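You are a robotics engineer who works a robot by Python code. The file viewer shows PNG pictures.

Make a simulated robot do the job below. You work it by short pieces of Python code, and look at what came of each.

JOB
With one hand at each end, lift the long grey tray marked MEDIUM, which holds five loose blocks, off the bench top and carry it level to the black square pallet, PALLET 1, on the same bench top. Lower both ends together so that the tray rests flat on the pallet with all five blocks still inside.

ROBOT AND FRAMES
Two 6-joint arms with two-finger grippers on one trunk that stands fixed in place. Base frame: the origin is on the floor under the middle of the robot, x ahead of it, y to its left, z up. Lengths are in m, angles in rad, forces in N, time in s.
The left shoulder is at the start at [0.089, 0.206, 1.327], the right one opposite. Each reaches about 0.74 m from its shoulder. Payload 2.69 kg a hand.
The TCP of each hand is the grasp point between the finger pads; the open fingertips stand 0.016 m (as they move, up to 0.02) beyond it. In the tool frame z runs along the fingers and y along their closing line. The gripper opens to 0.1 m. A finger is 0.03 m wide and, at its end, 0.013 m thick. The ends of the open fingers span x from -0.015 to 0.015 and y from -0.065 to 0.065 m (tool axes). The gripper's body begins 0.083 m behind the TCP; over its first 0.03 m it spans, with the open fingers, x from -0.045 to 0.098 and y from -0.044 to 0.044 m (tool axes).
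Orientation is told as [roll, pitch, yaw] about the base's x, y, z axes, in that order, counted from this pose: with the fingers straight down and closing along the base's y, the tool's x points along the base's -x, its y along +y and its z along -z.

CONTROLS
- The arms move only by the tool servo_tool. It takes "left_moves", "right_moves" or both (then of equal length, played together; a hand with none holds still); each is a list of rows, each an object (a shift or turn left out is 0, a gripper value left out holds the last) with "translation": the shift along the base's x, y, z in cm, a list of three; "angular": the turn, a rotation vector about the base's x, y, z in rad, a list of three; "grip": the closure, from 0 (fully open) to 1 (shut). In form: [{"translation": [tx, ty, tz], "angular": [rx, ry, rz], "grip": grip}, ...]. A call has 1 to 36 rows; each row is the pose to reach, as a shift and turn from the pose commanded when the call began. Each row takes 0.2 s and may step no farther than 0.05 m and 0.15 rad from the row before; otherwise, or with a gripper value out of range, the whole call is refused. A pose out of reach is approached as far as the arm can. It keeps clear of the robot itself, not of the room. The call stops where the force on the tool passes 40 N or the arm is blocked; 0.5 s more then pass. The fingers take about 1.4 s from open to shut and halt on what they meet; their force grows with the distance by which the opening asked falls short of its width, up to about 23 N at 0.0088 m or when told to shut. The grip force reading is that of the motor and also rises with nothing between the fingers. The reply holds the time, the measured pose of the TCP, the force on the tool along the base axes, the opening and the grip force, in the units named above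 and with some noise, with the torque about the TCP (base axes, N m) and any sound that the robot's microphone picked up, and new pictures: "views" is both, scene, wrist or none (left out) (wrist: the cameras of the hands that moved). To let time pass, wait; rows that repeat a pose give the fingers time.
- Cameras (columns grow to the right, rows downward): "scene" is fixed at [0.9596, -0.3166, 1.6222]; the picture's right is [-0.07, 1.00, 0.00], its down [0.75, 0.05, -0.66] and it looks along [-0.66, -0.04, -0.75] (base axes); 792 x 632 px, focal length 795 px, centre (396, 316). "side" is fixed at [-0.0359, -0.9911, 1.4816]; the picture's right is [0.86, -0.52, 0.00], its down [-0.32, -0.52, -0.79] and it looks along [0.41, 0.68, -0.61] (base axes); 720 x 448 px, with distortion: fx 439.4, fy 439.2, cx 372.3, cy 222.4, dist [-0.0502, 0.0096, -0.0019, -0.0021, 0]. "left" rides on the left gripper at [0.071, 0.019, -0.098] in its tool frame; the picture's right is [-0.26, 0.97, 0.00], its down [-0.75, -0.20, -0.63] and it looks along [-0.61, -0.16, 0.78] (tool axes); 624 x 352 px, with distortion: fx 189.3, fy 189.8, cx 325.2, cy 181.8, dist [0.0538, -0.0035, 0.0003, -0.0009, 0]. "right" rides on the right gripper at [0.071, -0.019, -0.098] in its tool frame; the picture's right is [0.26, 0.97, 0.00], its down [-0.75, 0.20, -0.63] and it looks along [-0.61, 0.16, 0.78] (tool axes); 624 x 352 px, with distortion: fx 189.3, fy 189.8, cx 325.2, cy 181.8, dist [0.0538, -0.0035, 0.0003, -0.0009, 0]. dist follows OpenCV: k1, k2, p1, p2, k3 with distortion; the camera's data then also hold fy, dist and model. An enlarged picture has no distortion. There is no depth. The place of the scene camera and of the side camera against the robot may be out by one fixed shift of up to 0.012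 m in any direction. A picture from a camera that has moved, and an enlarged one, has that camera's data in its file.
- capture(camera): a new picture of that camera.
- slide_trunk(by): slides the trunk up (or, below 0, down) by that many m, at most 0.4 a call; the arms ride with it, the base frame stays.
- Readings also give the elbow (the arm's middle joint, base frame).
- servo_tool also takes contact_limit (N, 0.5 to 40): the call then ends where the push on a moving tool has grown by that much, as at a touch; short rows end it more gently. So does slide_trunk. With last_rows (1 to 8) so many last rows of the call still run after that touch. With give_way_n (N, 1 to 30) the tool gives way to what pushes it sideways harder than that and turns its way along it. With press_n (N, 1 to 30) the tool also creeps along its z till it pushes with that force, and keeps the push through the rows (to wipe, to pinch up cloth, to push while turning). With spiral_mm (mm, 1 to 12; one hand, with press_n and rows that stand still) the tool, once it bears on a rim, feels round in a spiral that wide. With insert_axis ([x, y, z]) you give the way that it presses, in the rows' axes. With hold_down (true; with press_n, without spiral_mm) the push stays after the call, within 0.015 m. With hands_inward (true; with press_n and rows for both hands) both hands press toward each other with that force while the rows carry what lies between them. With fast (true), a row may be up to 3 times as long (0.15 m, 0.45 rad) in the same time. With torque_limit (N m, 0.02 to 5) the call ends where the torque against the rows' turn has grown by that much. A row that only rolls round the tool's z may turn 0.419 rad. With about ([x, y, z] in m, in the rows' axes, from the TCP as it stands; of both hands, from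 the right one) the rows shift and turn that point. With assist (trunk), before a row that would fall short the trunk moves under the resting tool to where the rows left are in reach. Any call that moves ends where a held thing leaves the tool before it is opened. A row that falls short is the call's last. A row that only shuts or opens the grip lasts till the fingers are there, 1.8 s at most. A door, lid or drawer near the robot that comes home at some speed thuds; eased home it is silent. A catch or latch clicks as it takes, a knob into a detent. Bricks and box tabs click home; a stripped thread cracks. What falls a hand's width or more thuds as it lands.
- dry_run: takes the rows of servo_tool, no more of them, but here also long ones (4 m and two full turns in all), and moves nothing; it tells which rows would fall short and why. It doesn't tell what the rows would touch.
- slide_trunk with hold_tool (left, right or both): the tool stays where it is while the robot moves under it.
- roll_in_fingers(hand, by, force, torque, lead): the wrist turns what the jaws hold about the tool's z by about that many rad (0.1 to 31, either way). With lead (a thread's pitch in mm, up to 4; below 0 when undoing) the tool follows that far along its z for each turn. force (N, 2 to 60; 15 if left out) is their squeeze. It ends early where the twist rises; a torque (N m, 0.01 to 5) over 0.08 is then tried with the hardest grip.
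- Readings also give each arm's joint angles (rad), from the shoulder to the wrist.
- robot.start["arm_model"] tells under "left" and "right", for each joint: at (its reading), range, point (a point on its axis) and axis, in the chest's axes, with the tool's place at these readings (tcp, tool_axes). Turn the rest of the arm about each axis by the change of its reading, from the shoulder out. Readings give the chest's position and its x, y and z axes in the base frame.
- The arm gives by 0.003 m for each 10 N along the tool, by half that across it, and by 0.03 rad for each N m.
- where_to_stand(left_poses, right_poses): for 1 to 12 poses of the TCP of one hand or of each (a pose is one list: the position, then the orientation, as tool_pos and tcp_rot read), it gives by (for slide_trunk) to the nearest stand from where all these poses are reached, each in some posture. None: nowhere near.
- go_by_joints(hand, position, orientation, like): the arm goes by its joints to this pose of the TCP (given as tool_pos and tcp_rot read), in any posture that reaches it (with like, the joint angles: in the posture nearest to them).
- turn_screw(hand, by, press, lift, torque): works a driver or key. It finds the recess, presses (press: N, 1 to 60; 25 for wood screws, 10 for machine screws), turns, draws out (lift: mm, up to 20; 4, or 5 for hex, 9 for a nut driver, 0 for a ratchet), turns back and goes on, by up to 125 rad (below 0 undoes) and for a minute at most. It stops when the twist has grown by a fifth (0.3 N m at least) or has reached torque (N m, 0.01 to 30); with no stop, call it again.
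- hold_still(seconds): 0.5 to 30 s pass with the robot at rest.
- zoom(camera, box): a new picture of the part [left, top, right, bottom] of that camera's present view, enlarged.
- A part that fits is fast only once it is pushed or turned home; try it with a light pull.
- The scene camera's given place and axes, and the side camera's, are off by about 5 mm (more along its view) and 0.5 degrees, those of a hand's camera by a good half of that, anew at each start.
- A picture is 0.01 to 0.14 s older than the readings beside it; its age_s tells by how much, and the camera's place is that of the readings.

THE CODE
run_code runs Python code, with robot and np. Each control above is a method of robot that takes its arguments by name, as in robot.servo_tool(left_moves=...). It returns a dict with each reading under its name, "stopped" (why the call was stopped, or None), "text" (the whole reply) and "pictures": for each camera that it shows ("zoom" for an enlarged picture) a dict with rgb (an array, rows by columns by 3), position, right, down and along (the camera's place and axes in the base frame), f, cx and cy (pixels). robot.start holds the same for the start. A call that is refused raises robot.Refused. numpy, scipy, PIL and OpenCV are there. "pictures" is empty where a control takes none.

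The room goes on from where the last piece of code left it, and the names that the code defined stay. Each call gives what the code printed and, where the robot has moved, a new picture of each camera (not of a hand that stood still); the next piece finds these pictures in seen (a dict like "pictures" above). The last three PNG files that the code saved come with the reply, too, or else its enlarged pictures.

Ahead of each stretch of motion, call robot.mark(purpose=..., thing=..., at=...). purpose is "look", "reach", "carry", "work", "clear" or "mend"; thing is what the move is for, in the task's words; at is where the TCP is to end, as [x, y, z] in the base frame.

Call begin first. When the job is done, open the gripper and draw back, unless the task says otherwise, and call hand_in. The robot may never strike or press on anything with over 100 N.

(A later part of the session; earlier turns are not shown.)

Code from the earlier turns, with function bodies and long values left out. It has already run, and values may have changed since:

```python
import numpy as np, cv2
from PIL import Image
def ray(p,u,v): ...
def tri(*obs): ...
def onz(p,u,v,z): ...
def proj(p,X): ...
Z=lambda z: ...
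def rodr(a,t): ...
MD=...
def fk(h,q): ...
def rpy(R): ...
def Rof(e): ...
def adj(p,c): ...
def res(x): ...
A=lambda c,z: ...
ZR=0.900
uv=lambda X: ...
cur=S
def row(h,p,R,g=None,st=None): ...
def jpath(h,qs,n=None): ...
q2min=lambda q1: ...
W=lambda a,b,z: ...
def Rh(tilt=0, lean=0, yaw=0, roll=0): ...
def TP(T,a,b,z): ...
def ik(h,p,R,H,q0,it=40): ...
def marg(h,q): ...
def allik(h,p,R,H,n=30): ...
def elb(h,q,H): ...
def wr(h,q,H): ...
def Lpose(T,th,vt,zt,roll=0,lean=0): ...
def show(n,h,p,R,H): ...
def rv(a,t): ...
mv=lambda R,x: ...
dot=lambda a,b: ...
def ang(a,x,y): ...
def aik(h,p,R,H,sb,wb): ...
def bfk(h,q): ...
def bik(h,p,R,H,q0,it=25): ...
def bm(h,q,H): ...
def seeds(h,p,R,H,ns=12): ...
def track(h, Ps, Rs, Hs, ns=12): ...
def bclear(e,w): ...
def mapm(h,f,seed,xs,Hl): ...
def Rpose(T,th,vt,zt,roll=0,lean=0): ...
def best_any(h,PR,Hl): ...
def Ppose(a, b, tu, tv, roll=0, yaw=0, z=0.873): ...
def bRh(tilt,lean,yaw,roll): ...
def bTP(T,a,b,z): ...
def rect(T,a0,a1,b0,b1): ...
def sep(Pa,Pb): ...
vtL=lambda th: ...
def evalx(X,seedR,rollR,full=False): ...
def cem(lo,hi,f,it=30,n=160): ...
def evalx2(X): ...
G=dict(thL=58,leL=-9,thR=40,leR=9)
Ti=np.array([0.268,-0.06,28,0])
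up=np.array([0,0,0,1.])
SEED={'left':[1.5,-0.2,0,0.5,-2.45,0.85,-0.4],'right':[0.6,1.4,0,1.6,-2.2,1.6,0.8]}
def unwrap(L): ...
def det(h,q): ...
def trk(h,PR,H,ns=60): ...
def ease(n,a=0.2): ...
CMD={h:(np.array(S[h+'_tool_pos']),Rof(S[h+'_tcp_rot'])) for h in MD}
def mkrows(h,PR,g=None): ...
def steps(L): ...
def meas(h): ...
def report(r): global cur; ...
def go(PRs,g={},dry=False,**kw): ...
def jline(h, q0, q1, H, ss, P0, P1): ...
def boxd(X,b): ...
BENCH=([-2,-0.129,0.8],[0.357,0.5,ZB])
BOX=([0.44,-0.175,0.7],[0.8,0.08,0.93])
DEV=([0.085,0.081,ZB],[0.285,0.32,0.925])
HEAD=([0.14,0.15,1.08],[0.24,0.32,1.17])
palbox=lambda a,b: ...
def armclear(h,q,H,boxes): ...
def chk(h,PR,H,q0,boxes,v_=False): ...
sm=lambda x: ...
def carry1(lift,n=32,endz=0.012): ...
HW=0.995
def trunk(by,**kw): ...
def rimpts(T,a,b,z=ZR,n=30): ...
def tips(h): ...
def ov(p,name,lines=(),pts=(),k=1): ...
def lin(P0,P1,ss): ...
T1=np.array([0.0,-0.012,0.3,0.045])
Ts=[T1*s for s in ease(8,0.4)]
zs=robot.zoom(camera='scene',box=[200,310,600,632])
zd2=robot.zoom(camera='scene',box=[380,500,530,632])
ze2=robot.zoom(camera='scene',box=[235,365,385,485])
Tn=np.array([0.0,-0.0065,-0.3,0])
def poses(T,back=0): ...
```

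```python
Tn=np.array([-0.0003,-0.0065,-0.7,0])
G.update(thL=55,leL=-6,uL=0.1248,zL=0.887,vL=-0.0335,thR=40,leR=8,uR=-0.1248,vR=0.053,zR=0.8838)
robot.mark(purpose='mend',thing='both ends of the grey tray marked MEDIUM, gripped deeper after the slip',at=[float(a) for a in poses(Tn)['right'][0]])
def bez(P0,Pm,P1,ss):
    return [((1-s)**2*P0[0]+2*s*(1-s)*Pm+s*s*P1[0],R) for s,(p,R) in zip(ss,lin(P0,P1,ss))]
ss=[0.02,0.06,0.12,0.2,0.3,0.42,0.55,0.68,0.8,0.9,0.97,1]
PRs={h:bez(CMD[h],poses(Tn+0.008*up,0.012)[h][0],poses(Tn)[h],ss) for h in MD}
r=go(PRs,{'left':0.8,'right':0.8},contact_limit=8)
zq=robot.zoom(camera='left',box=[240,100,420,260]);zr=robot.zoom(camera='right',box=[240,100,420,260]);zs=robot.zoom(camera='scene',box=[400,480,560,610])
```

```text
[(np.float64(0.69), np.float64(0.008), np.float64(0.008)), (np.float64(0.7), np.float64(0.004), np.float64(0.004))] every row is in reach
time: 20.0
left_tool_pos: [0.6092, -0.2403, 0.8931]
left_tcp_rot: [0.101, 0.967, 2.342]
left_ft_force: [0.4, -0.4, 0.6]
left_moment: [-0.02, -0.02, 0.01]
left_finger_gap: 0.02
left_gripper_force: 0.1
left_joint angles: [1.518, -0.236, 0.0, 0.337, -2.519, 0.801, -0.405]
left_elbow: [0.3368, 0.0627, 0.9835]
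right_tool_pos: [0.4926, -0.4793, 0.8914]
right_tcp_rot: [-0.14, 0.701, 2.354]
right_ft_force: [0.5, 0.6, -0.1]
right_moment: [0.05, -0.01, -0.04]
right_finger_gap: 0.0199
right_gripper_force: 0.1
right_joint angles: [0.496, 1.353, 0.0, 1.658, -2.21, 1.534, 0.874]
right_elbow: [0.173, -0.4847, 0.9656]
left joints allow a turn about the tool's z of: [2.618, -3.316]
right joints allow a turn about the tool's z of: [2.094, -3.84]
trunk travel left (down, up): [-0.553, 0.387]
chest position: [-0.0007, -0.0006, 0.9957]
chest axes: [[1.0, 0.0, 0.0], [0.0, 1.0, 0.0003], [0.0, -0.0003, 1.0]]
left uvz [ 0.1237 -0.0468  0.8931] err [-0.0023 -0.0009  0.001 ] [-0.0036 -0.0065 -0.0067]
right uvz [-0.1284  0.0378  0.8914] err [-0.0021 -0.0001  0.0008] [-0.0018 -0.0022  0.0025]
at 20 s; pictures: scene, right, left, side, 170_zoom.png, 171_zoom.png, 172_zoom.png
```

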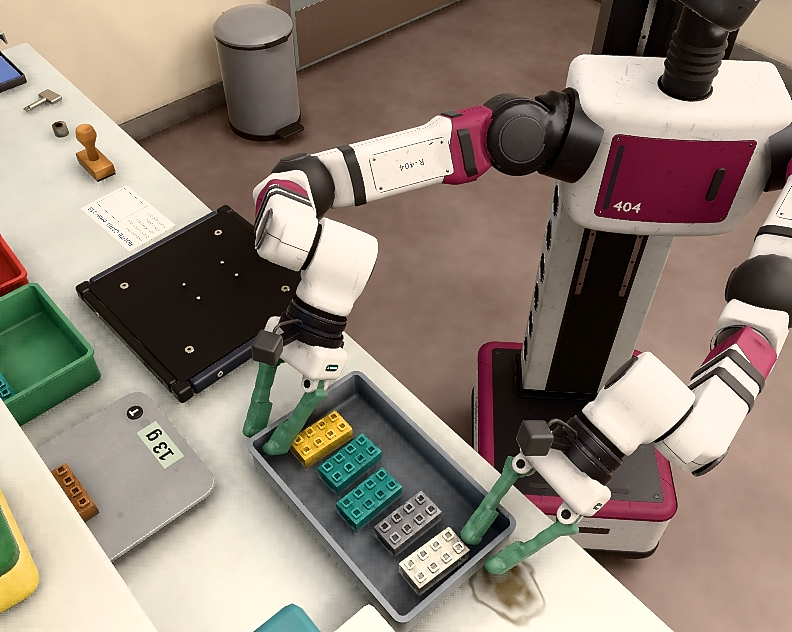

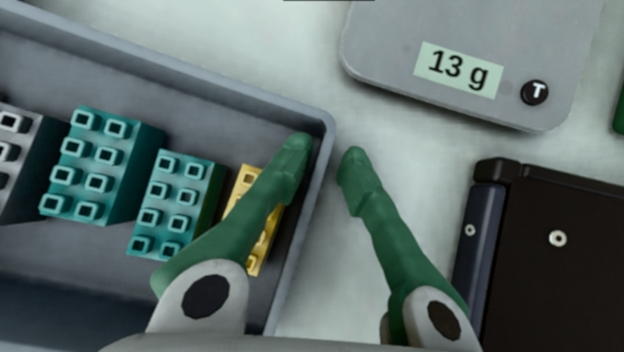

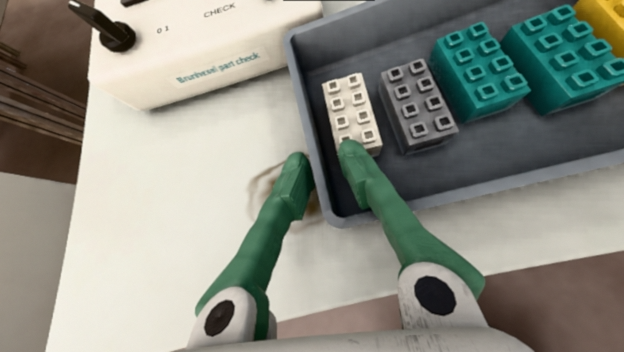

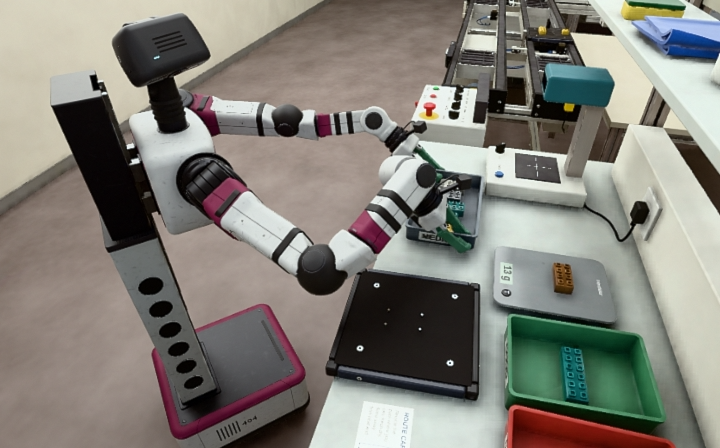

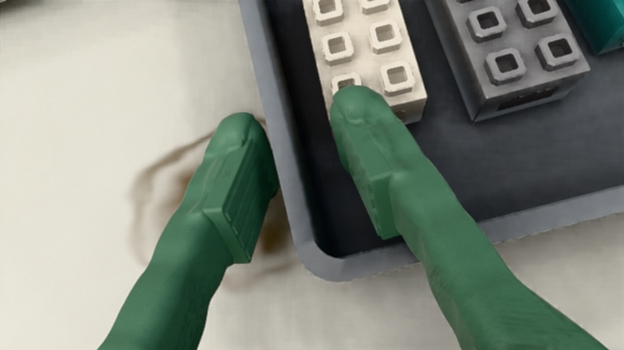

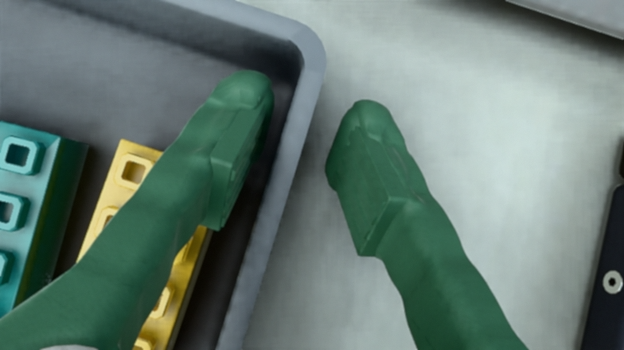

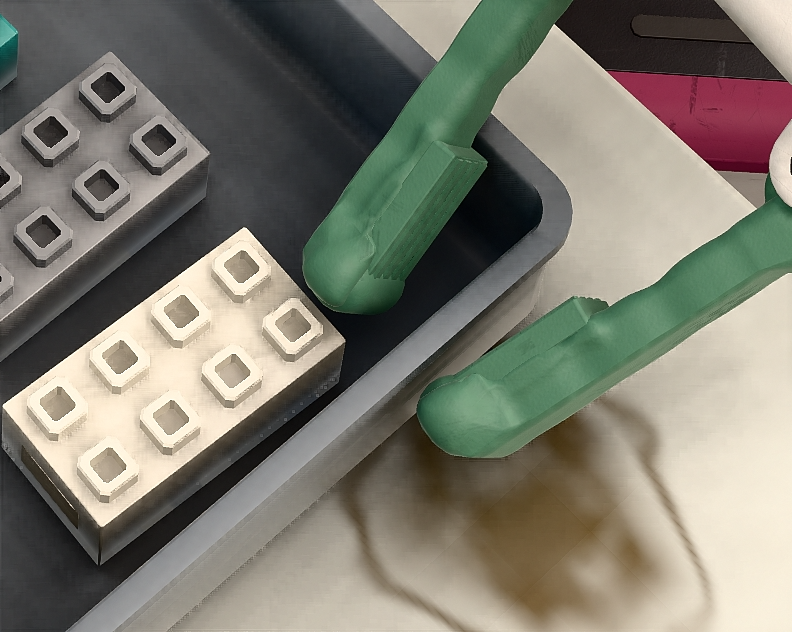

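```python
G.update(uL=0.1258,zL=0.8852,vL=-0.032,uR=-0.1238,zR=0.8825,vR=0.0535)
r=go({h:[poses(Tn)[h]]*3 for h in MD},{'left':[0.85,1,1],'right':[0.85,1,1]})
k0=[robot.zoom(camera=h,box=[240,100,420,260]) for h in MD]
T1=Tn+[0,-0.002,0,0.008]
r=go({h:[poses(Tn+(T1-Tn)*s)[h] for s in (0.2,0.6,1,1,1,1)] for h in MD})
k1=[robot.zoom(camera=h,box=[240,100,420,260]) for h in MD]
Image.fromarray(np.vstack([np.hstack([Z(a)['rgb'] for a in k]) for k in(k0,k1)])).save('a.png')
zs=robot.zoom(camera='scene',box=[200,310,600,632]);ov(A('scene',zs),'c.png',[rimpts(T1,.1285,.0785),rimpts(T1,.1223,.0728)],[],1.3)
```

```text
[(np.float64(0.25), np.float64(0.0), np.float64(0.0)), (np.float64(0.17), np.float64(0.0), np.float64(0.0))] every row is in reach
time: 21.9
left_tool_pos: [0.6104, -0.2385, 0.8914]
left_tcp_rot: [0.102, 0.962, 2.349]
left_ft_force: [-1.6, -2.3, 2.2]
left_mean force: [-1.52, -2.56, 0.9]
left_moment: [0.02, -0.03, -0.08]
left_finger_gap: 0.0031
left_gripper_force: 20.3
left_joint angles: [1.531, -0.236, 0.0, 0.309, -2.51, 0.787, -0.41]
left_elbow: [0.3391, 0.0591, 0.9871]
right_tool_pos: [0.4951, -0.4781, 0.8902]
right_tcp_rot: [-0.143, 0.7, 2.351]
right_ft_force: [1.8, 2.5, -0.2]
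right_mean force: [1.5, 2.64, -0.01]
right_moment: [0.03, 0.0, -0.04]
right_finger_gap: 0.0032
right_gripper_force: 19.9
right_joint angles: [0.497, 1.344, 0.0, 1.656, -2.218, 1.534, 0.876]
right_elbow: [0.1719, -0.4846, 0.9605]
left joints allow a turn about the tool's z of: [2.618, -3.316]
right joints allow a turn about the tool's z of: [2.094, -3.84]
trunk travel left (down, up): [-0.553, 0.387]
chest position: [-0.0007, -0.0006, 0.9957]
chest axes: [[1.0, 0.0001, 0.0], [-0.0001, 1.0, 0.0003], [0.0, -0.0003, 1.0]]
left uvz [ 0.1258 -0.0472  0.8914] err [-0.0029  0.0013  0.0011] [-0.0004 -0.0026 -0.0005]
right uvz [-0.1258  0.0387  0.8902] err [-0.0006  0.0008  0.0009] [ 0.0005 -0.0031  0.0014]
[(np.float64(0.33), np.float64(0.0), np.float64(0.0)), (np.float64(0.33), np.float64(0.0), np.float64(0.0))] every row is in reach
time: 23.1
left_tool_pos: [0.6111, -0.24, 0.8984]
left_tcp_rot: [0.103, 0.961, 2.353]
left_ft_force: [-1.7, -2.9, -1.2]
left_mean force: [-1.51, -2.08, -0.99]
left_moment: [0.02, 0.02, 0.02]
left_finger_gap: 0.0031
left_gripper_force: 20.6
left_joint angles: [1.529, -0.23, 0.0, 0.344, -2.525, 0.817, -0.386]
left_elbow: [0.3386, 0.0642, 0.9868]
right_tool_pos: [0.4942, -0.4765, 0.8974]
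right_tcp_rot: [-0.141, 0.701, 2.351]
right_ft_force: [1.6, 2.0, -1.9]
right_mean force: [1.25, 2.58, -0.82]
right_moment: [0.0, 0.01, -0.03]
right_finger_gap: 0.0032
right_gripper_force: 19.7
right_joint angles: [0.518, 1.351, 0.0, 1.656, -2.21, 1.557, 0.873]
right_elbow: [0.1766, -0.483, 0.9665]
left joints allow a turn about the tool's z of: [2.618, -3.316]
right joints allow a turn about the tool's z of: [2.094, -3.84]
trunk travel left (down, up): [-0.553, 0.387]
chest position: [-0.0002, -0.0008, 0.9957]
chest axes: [[1.0, 0.0, -0.0005], [0.0, 1.0, 0.0005], [0.0005, -0.0005, 1.0]]
left uvz [ 0.1252 -0.0457  0.8984] err [-0.0007 -0.0016  0.0001] [-0.0001 -0.0015  0.0027]
right uvz [-0.1253  0.037   0.8974] err [-0.0001  0.001   0.0001] [-0.0013 -0.0028  0.0001]
at 23 s; pictures: scene, right, left, side, a.png, c.png
```

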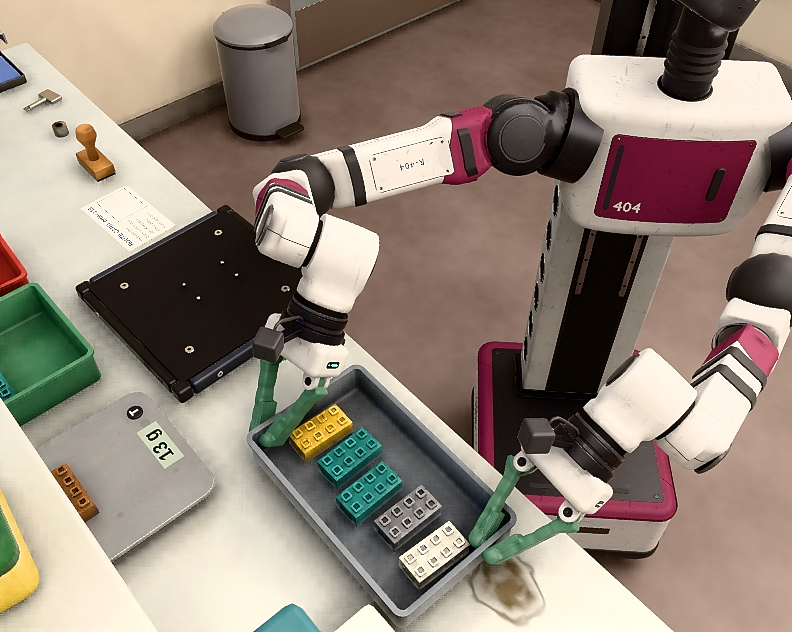

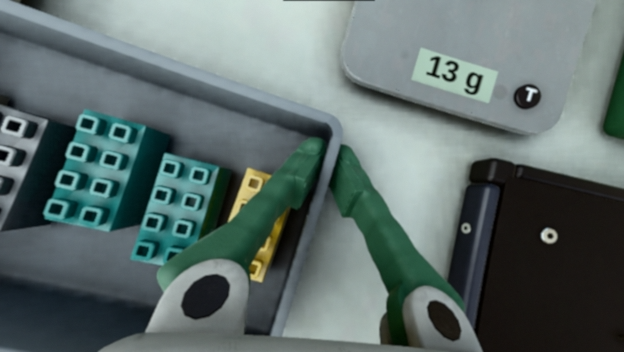

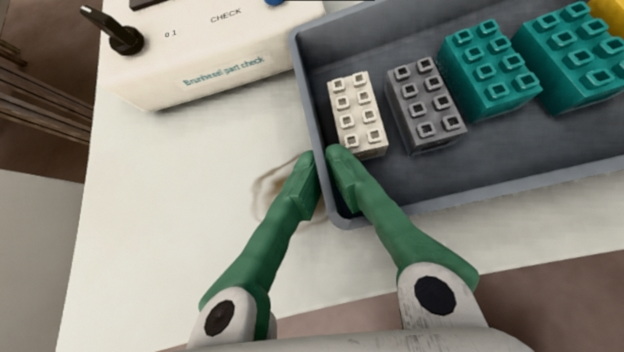

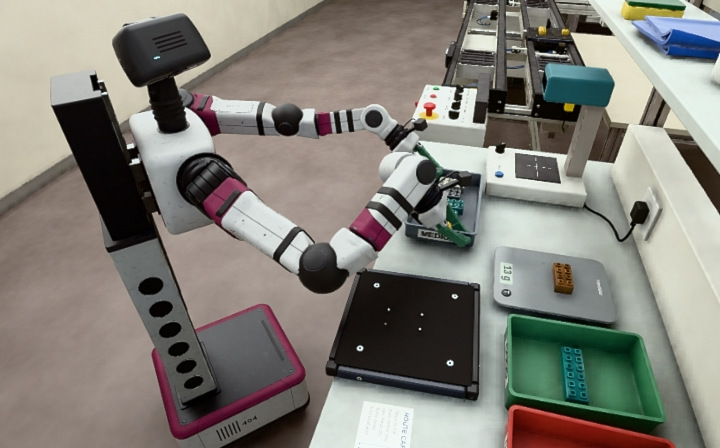

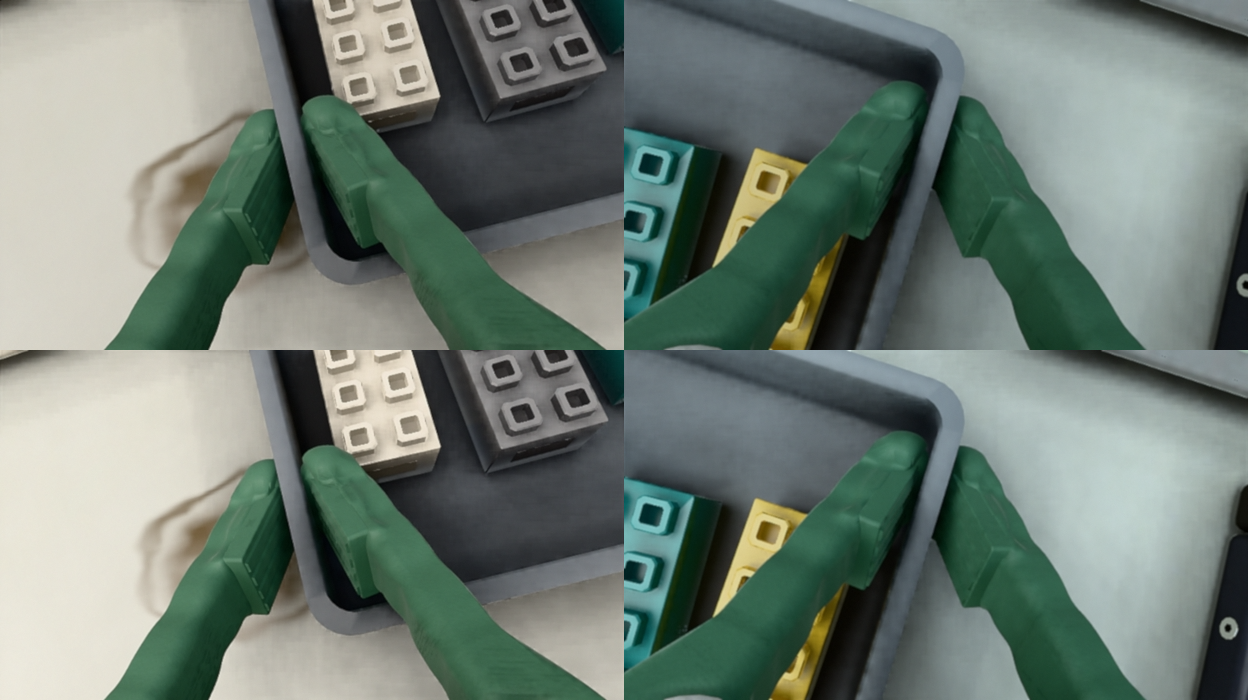

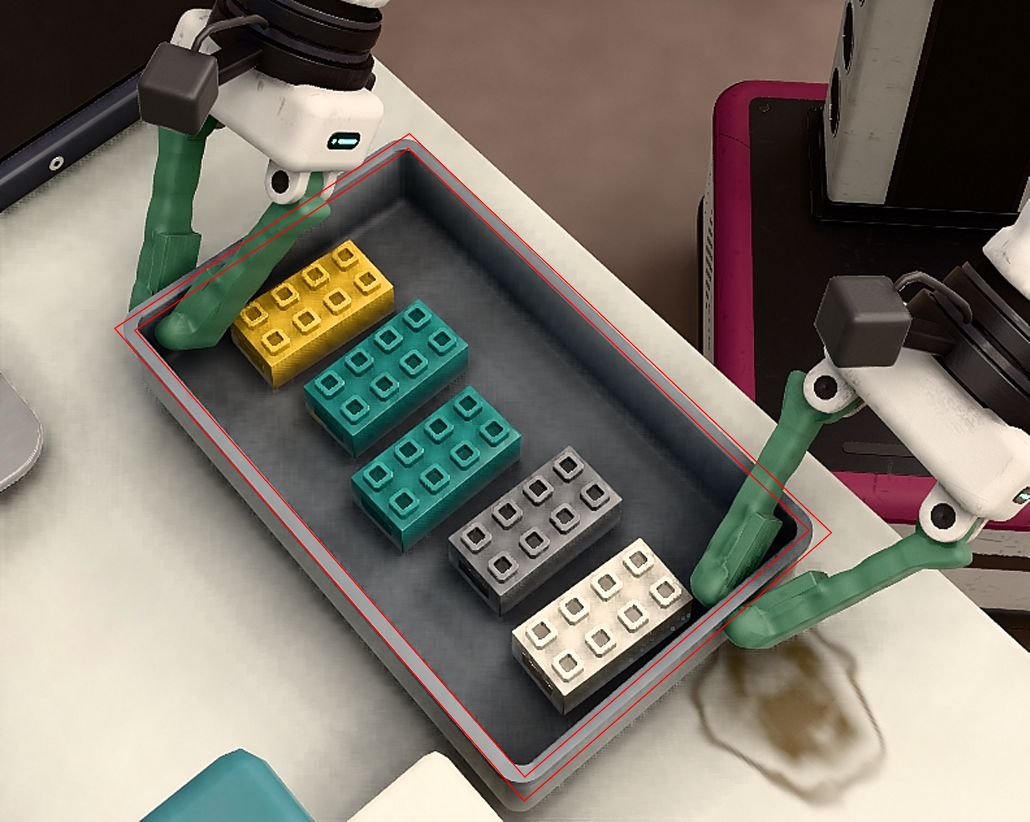

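```python
Ti=np.array([0.266,-0.06,28,0])
def carry1(t,lift=0.062,endz=0.0):
    s=sm((t-0.05)/0.8);T=T1+(Ti-T1)*s;T[1]=T1[1]+(Ti[1]-T1[1])*(0.8*s+0.2*sm(t/0.2));T[3]=T1[3]+(lift-T1[3])*sm(t/0.36)-(lift-endz)*sm((t-0.52)/0.48);return T
Ts=[carry1(t) for t in np.arange(1,41)/40]
print([chk(h,[poses(T)[h] for T in Ts],HW,cur[h+'_joint angles'],[BENCH,BOX,DEV,HEAD,palbox(-0.367,-0.031)])[0] for h in MD])
go({h:[poses(T)[h] for T in Ts[1::2]] for h in MD},dry=True)
print(np.array(Ts)[::3])
```

```text
['left m 0.01 (row 0, c2) clear 0.112 (row 0) dq 0.06', 'right m 0.12 (row 39, c4) clear 0.022 (row 15) dq 0.05']
[(np.float64(2.37), np.float64(0.047), np.float64(0.047)), (np.float64(2.85), np.float64(0.047), np.float64(0.047))] every row is in reach
[[-0.0003 -0.0089 -0.7     0.0087]
 [ 0.0027 -0.0141 -0.3777  0.0182]
 [ 0.0172 -0.0211  1.1831  0.0339]
 [ 0.0413 -0.0252  3.7844  0.05  ]
 [ 0.0725 -0.0301  7.1424  0.0606]
 [ 0.108  -0.0356 10.9734  0.062 ]
 [ 0.1453 -0.0413 14.9936  0.062 ]
 [ 0.1817 -0.047  18.9191  0.0613]
 [ 0.2147 -0.0521 22.4664  0.0544]
 [ 0.2414 -0.0562 25.3514  0.0424]
 [ 0.2594 -0.059  27.2906  0.0281]
 [ 0.266  -0.06   28.      0.0144]
 [ 0.266  -0.06   28.      0.0041]
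 [ 0.266  -0.06   28.      0.    ]]
at 23 s; pictures: scene, side
```

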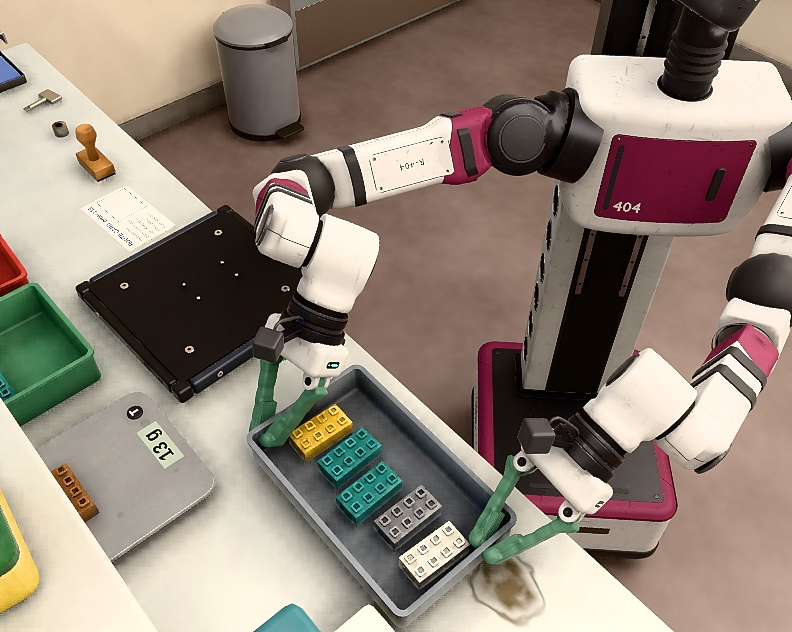

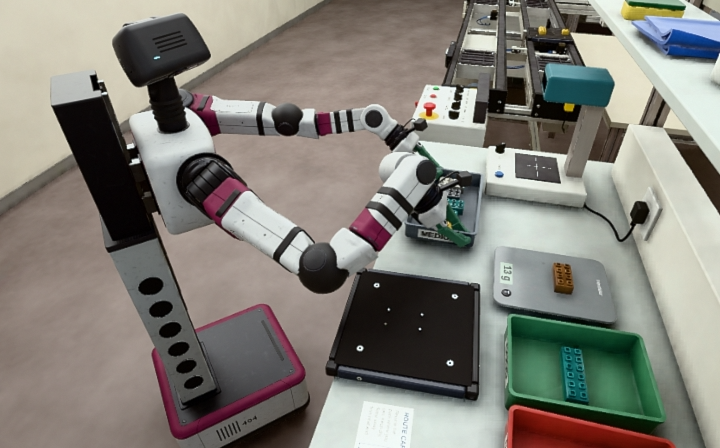

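```python
robot.mark(purpose='carry',thing='grey tray marked MEDIUM, aside to make room for PALLET 1 within reach of both hands',at=[float(a) for a in poses(Ti)['right'][0]])
Ts=[carry1(t) for t in (0.03,0.06,0.085,0.11,0.135,0.155,0.165)]
r=go({h:[poses(T)[h] for T in Ts] for h in MD})
def cmp(kA,T):
    kB=[robot.zoom(camera=h,box=[240,100,420,260]) for h in MD]
    Image.fromarray(np.vstack([np.hstack([Z(a)['rgb'] for a in k]) for k in(kA,kB)])).save('a.png')
    zs=robot.zoom(camera='scene',box=[200,280,700,632]);ov(A('scene',zs),'c.png',[rimpts(T,.1285,.0785),rimpts(T,.1223,.0728)],[],1.3);return kB
k2=cmp(k1,Ts[-1])
```

```text
[(np.float64(0.72), np.float64(0.008), np.float64(0.008)), (np.float64(0.69), np.float64(0.008), np.float64(0.008))] every row is in reach
time: 25.0
left_tool_pos: [0.61, -0.2183, 0.9216]
left_tcp_rot: [0.099, 0.958, 2.375]
left_ft_force: [-1.2, -1.4, -0.9]
left_moment: [0.01, -0.04, -0.01]
left_finger_gap: 0.0031
left_gripper_force: 20.0
left_joint angles: [1.457, -0.199, 0.0, 0.6, -2.625, 1.0, -0.269]
left_elbow: [0.3414, 0.0757, 0.9715]
right_tool_pos: [0.4989, -0.4598, 0.92]
right_tcp_rot: [-0.144, 0.698, 2.373]
right_ft_force: [0.5, 1.4, -2.4]
right_moment: [-0.01, 0.01, -0.06]
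right_finger_gap: 0.0032
right_gripper_force: 20.1
right_joint angles: [0.616, 1.323, 0.0, 1.667, -2.217, 1.653, 0.853]
right_elbow: [0.1917, -0.4799, 0.9697]
left joints allow a turn about the tool's z of: [2.618, -3.142]
right joints allow a turn about the tool's z of: [2.094, -3.84]
trunk travel left (down, up): [-0.553, 0.387]
chest position: [-0.0003, -0.0008, 0.9957]
chest axes: [[1.0, 0.0001, -0.0004], [-0.0001, 1.0, 0.0005], [0.0004, -0.0005, 1.0]]
left uvz [ 0.1399 -0.0617  0.9216] err [-0.0006 -0.0005 -0.0004] [ 0.0037 -0.0009 -0.0001]
right uvz [-0.1101  0.0286  0.92  ] err [-0.0009  0.0003 -0.001 ] [ 0.0025 -0.0022 -0.004 ]
at 25 s; pictures: scene, right, left, side, a.png, c.png
```

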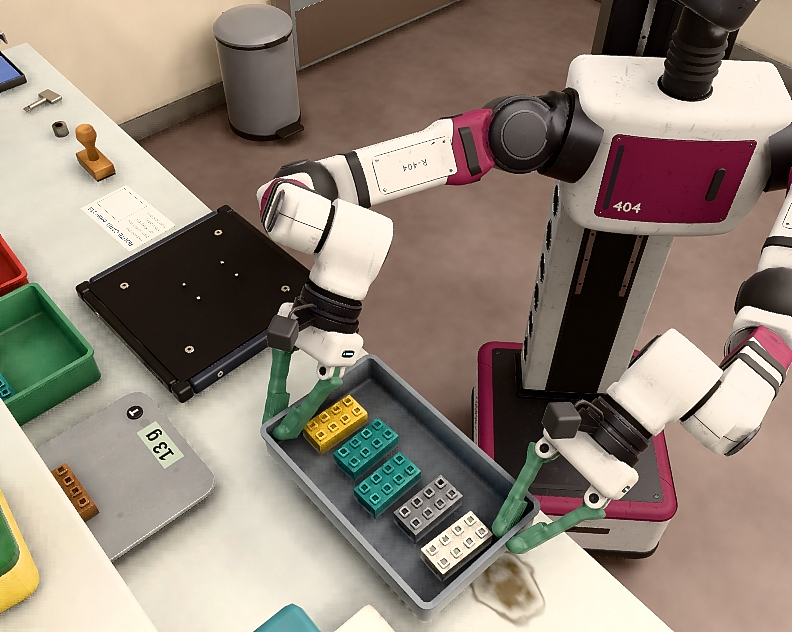

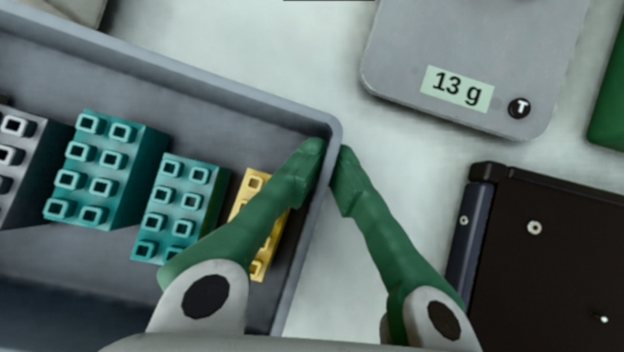

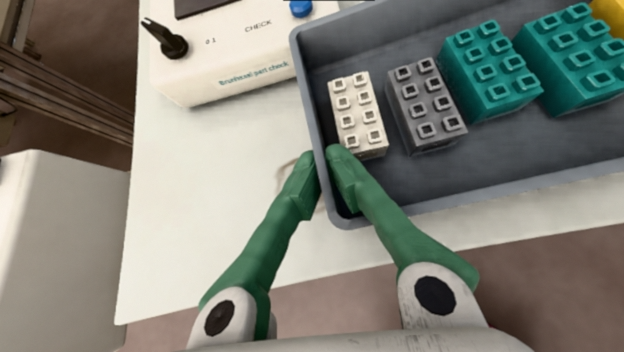

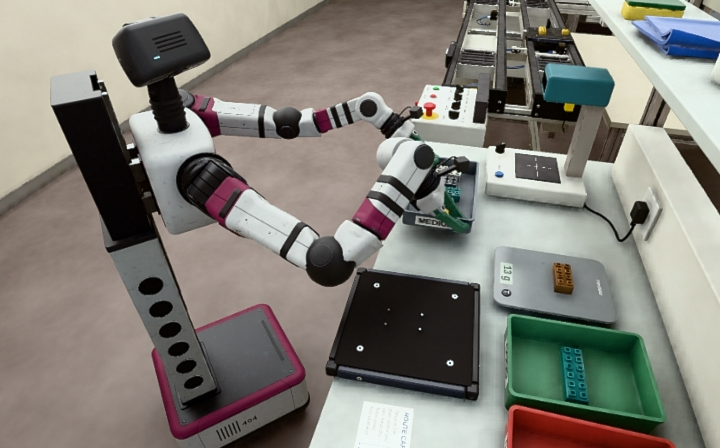

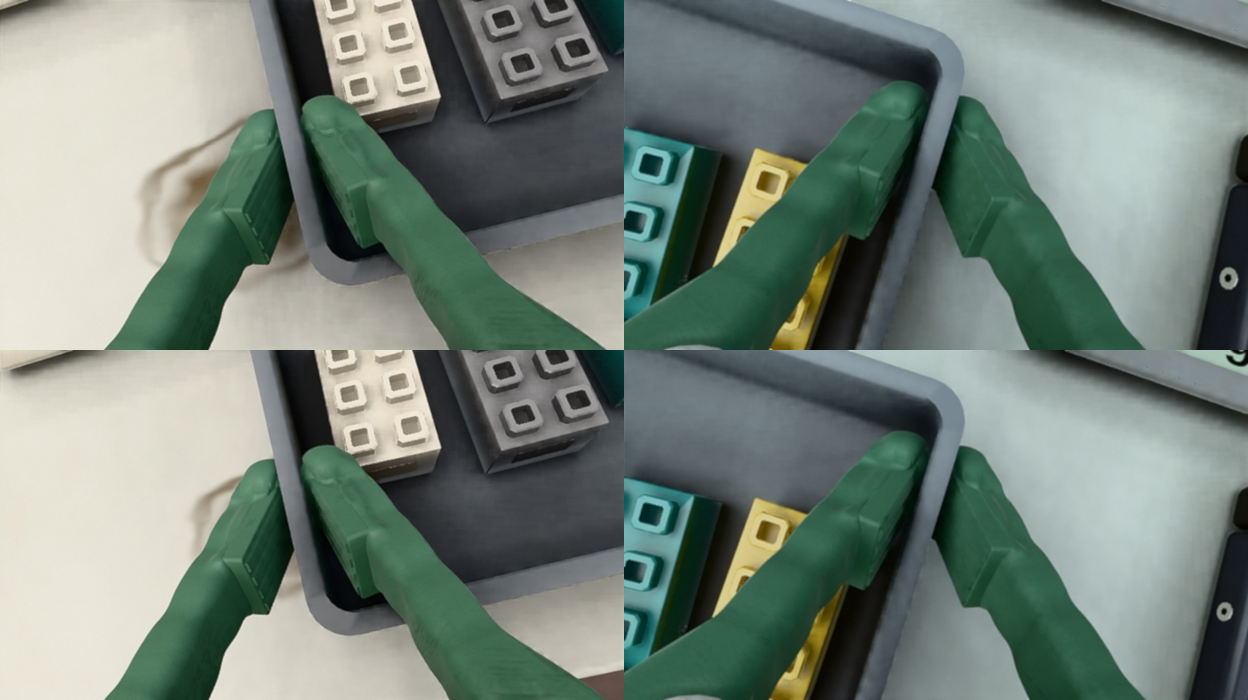

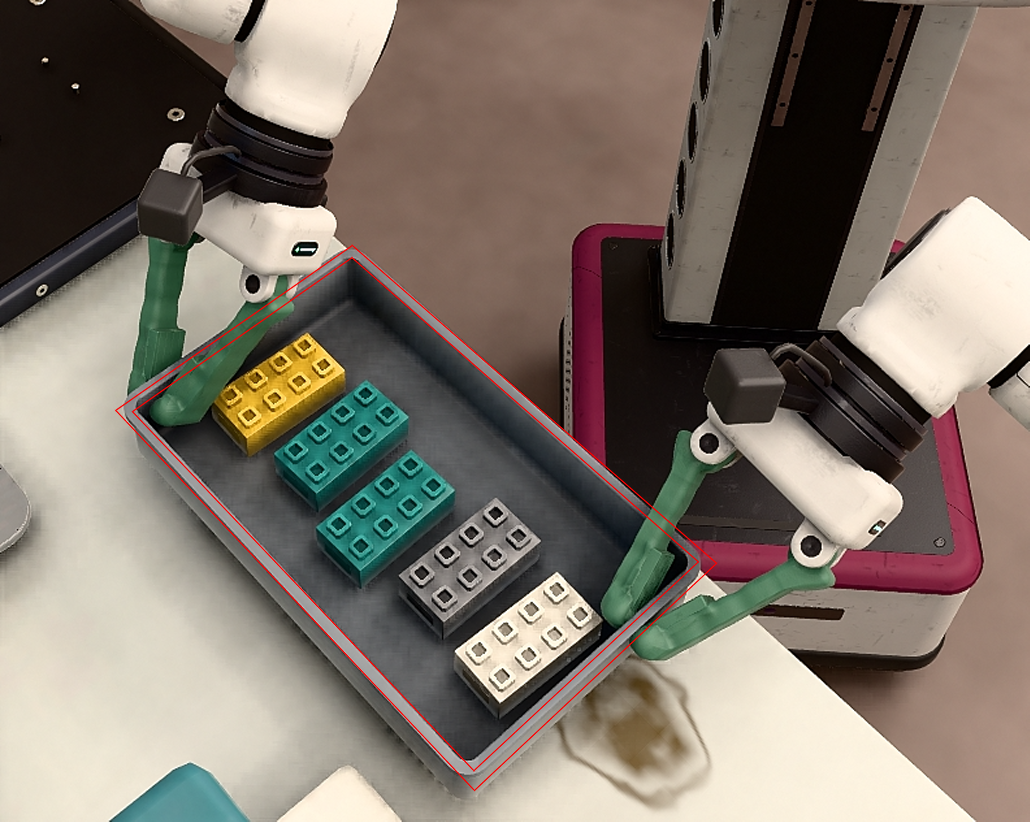

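```python
ts=np.r_[0.177,0.197,np.linspace(0.224,1,29)]
Ts=[carry1(t,endz=0.0005) for t in ts]
r=go({h:[poses(T)[h] for T in Ts] for h in MD})
k3=cmp(k2,Ts[-1])
```

```text
[(np.float64(1.31), np.float64(0.026), np.float64(0.026)), (np.float64(1.58), np.float64(0.026), np.float64(0.026))] every row is in reach
time: 31.5
left_tool_pos: [0.6975, 0.0031, 0.8915]
left_tcp_rot: [0.103, 0.958, 2.849]
left_ft_force: [0.2, -3.8, -1.1]
left_moment: [-0.02, 0.0, 0.02]
left_finger_gap: 0.0031
left_gripper_force: 19.2
left_joint angles: [1.155, 0.112, 0.0, 1.025, -2.789, 1.159, -0.026]
left_elbow: [0.3565, 0.1851, 0.9031]
right_tool_pos: [0.7083, -0.2615, 0.8893]
right_tcp_rot: [-0.139, 0.695, 2.849]
right_ft_force: [0.2, 2.6, -0.9]
right_moment: [0.0, 0.03, -0.02]
right_finger_gap: 0.0032
right_gripper_force: 20.2
right_joint angles: [1.192, 0.536, 0.0, 0.869, -2.749, 1.389, 0.229]
right_elbow: [0.3579, -0.2971, 0.9526]
left joints allow a turn about the tool's z of: [2.967, -2.967]
right joints allow a turn about the tool's z of: [2.793, -3.142]
trunk travel left (down, up): [-0.553, 0.387]
chest position: [0.0005, -0.0007, 0.9959]
chest axes: [[1.0, 0.0, -0.0007], [0.0, 1.0, 0.0002], [0.0007, -0.0002, 1.0]]
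left uvz [ 0.3591 -0.1546  0.8915] err [-0.0005  0.      0.0007] [ 0.0015  0.0016 -0.0023]
right uvz [0.1781 0.0387 0.8893] err [-0.0015  0.0016 -0.0005] [ 0.0004  0.0031 -0.0041]
at 32 s; pictures: scene, right, left, side, a.png, c.png
```

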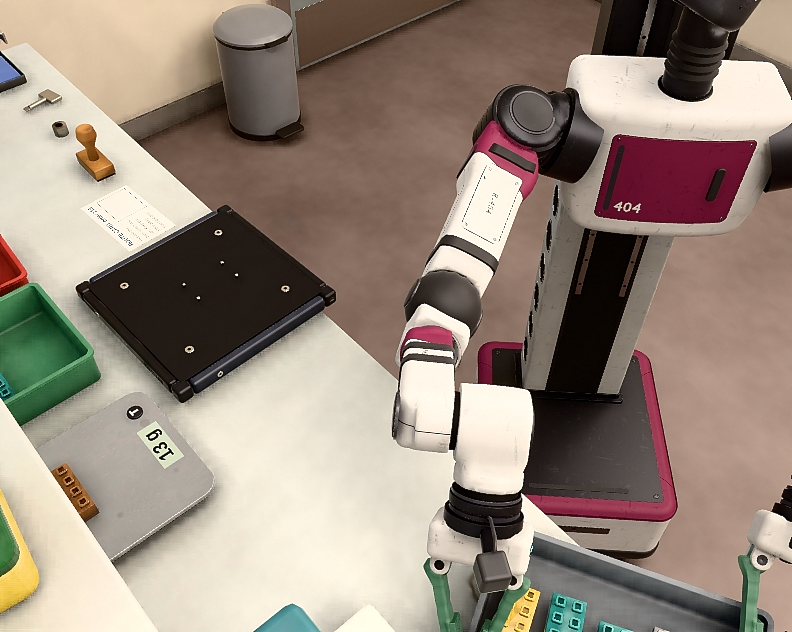

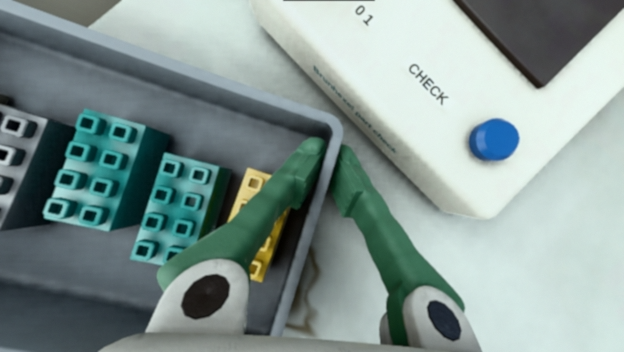

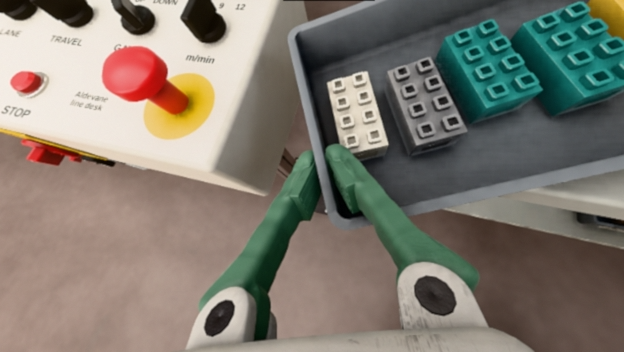

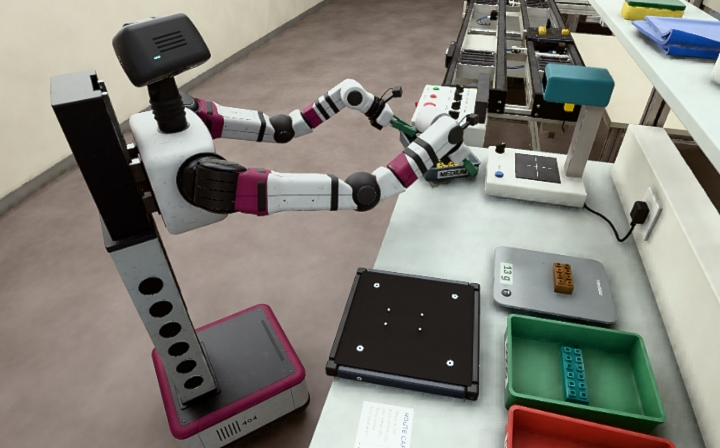

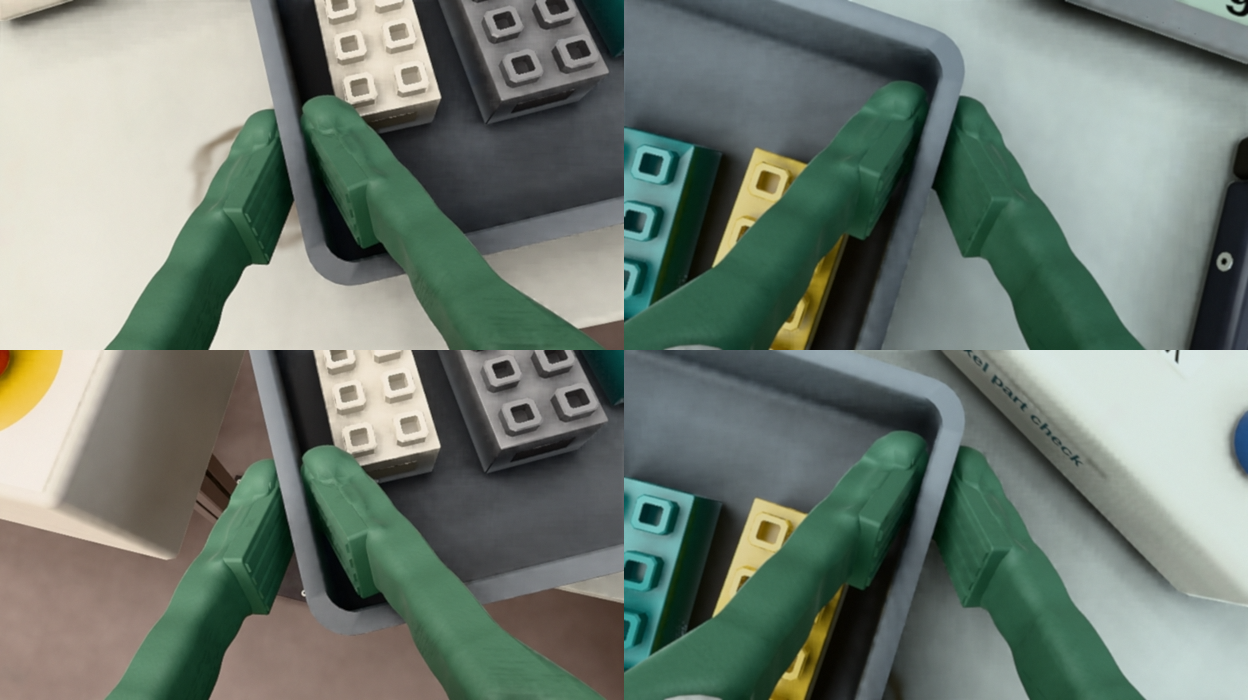

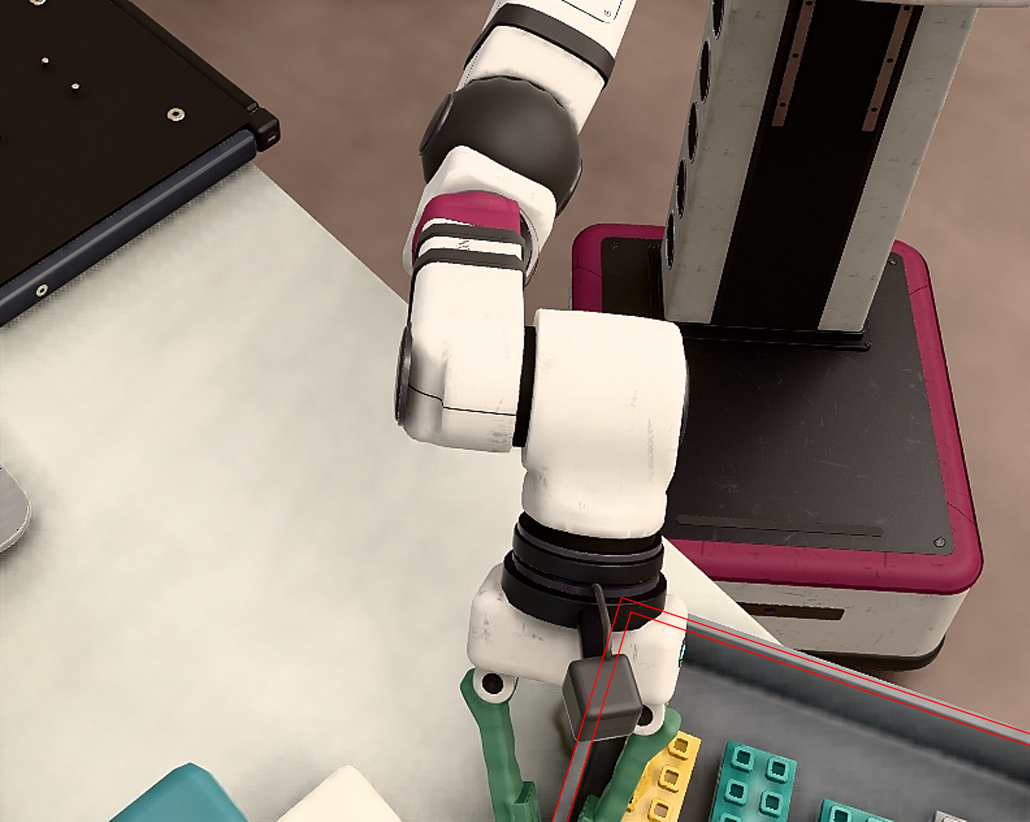

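```python
Ts=[Ti-0.0003*up,Ti-0.0009*up,Ti-0.0009*up,Ti-0.0009*up]
r=go({h:[poses(T)[h] for T in Ts] for h in MD},{'left':[1,1,1,0.78],'right':[1,1,1,0.78]})
k4=cmp(k3,Ti)
GRIP_I={h:meas(h) for h in MD};CMD_I=dict(CMD);Q_I={h:np.array(cur[h+'_joint angles']) for h in MD}
```

```text
[(np.float64(0.08), np.float64(0.0), np.float64(0.0)), (np.float64(0.08), np.float64(0.0), np.float64(0.0))] every row is in reach
time: 32.8
left_tool_pos: [0.6974, 0.0036, 0.8903]
left_tcp_rot: [0.103, 0.96, 2.848]
left_ft_force: [1.6, 0.1, 0.5]
left_mean force: [0.67, -0.19, 1.58]
left_moment: [-0.03, 0.02, 0.01]
left_finger_gap: 0.0219
left_gripper_force: 0.0
left_joint angles: [1.152, 0.11, 0.0, 1.023, -2.791, 1.154, -0.028]
left_elbow: [0.3567, 0.1841, 0.9021]
right_tool_pos: [0.7093, -0.262, 0.8888]
right_tcp_rot: [-0.14, 0.699, 2.848]
right_ft_force: [-1.0, 0.1, -0.5]
right_mean force: [-0.23, 0.6, -0.02]
right_moment: [0.01, 0.02, 0.01]
right_finger_gap: 0.022
right_gripper_force: 0.0
right_joint angles: [1.189, 0.536, 0.0, 0.871, -2.751, 1.384, 0.23]
right_elbow: [0.3568, -0.2945, 0.9515]
left joints allow a turn about the tool's z of: [2.967, -2.967]
right joints allow a turn about the tool's z of: [2.793, -3.142]
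trunk travel left (down, up): [-0.553, 0.387]
chest position: [0.0002, -0.0006, 0.9959]
chest axes: [[1.0, 0.0001, -0.0003], [-0.0001, 1.0, 0.0001], [0.0003, -0.0001, 1.0]]
left uvz [ 0.3594 -0.1551  0.8903] err [-0.0006  0.0005  0.0009] [ 0.0009 -0.0003 -0.0033]
right uvz [0.1785 0.0398 0.8888] err [-0.0005  0.0011  0.0004] [ 0.     -0.0009 -0.0044]
at 33 s; pictures: scene, right, left, side, a.png, c.png
```

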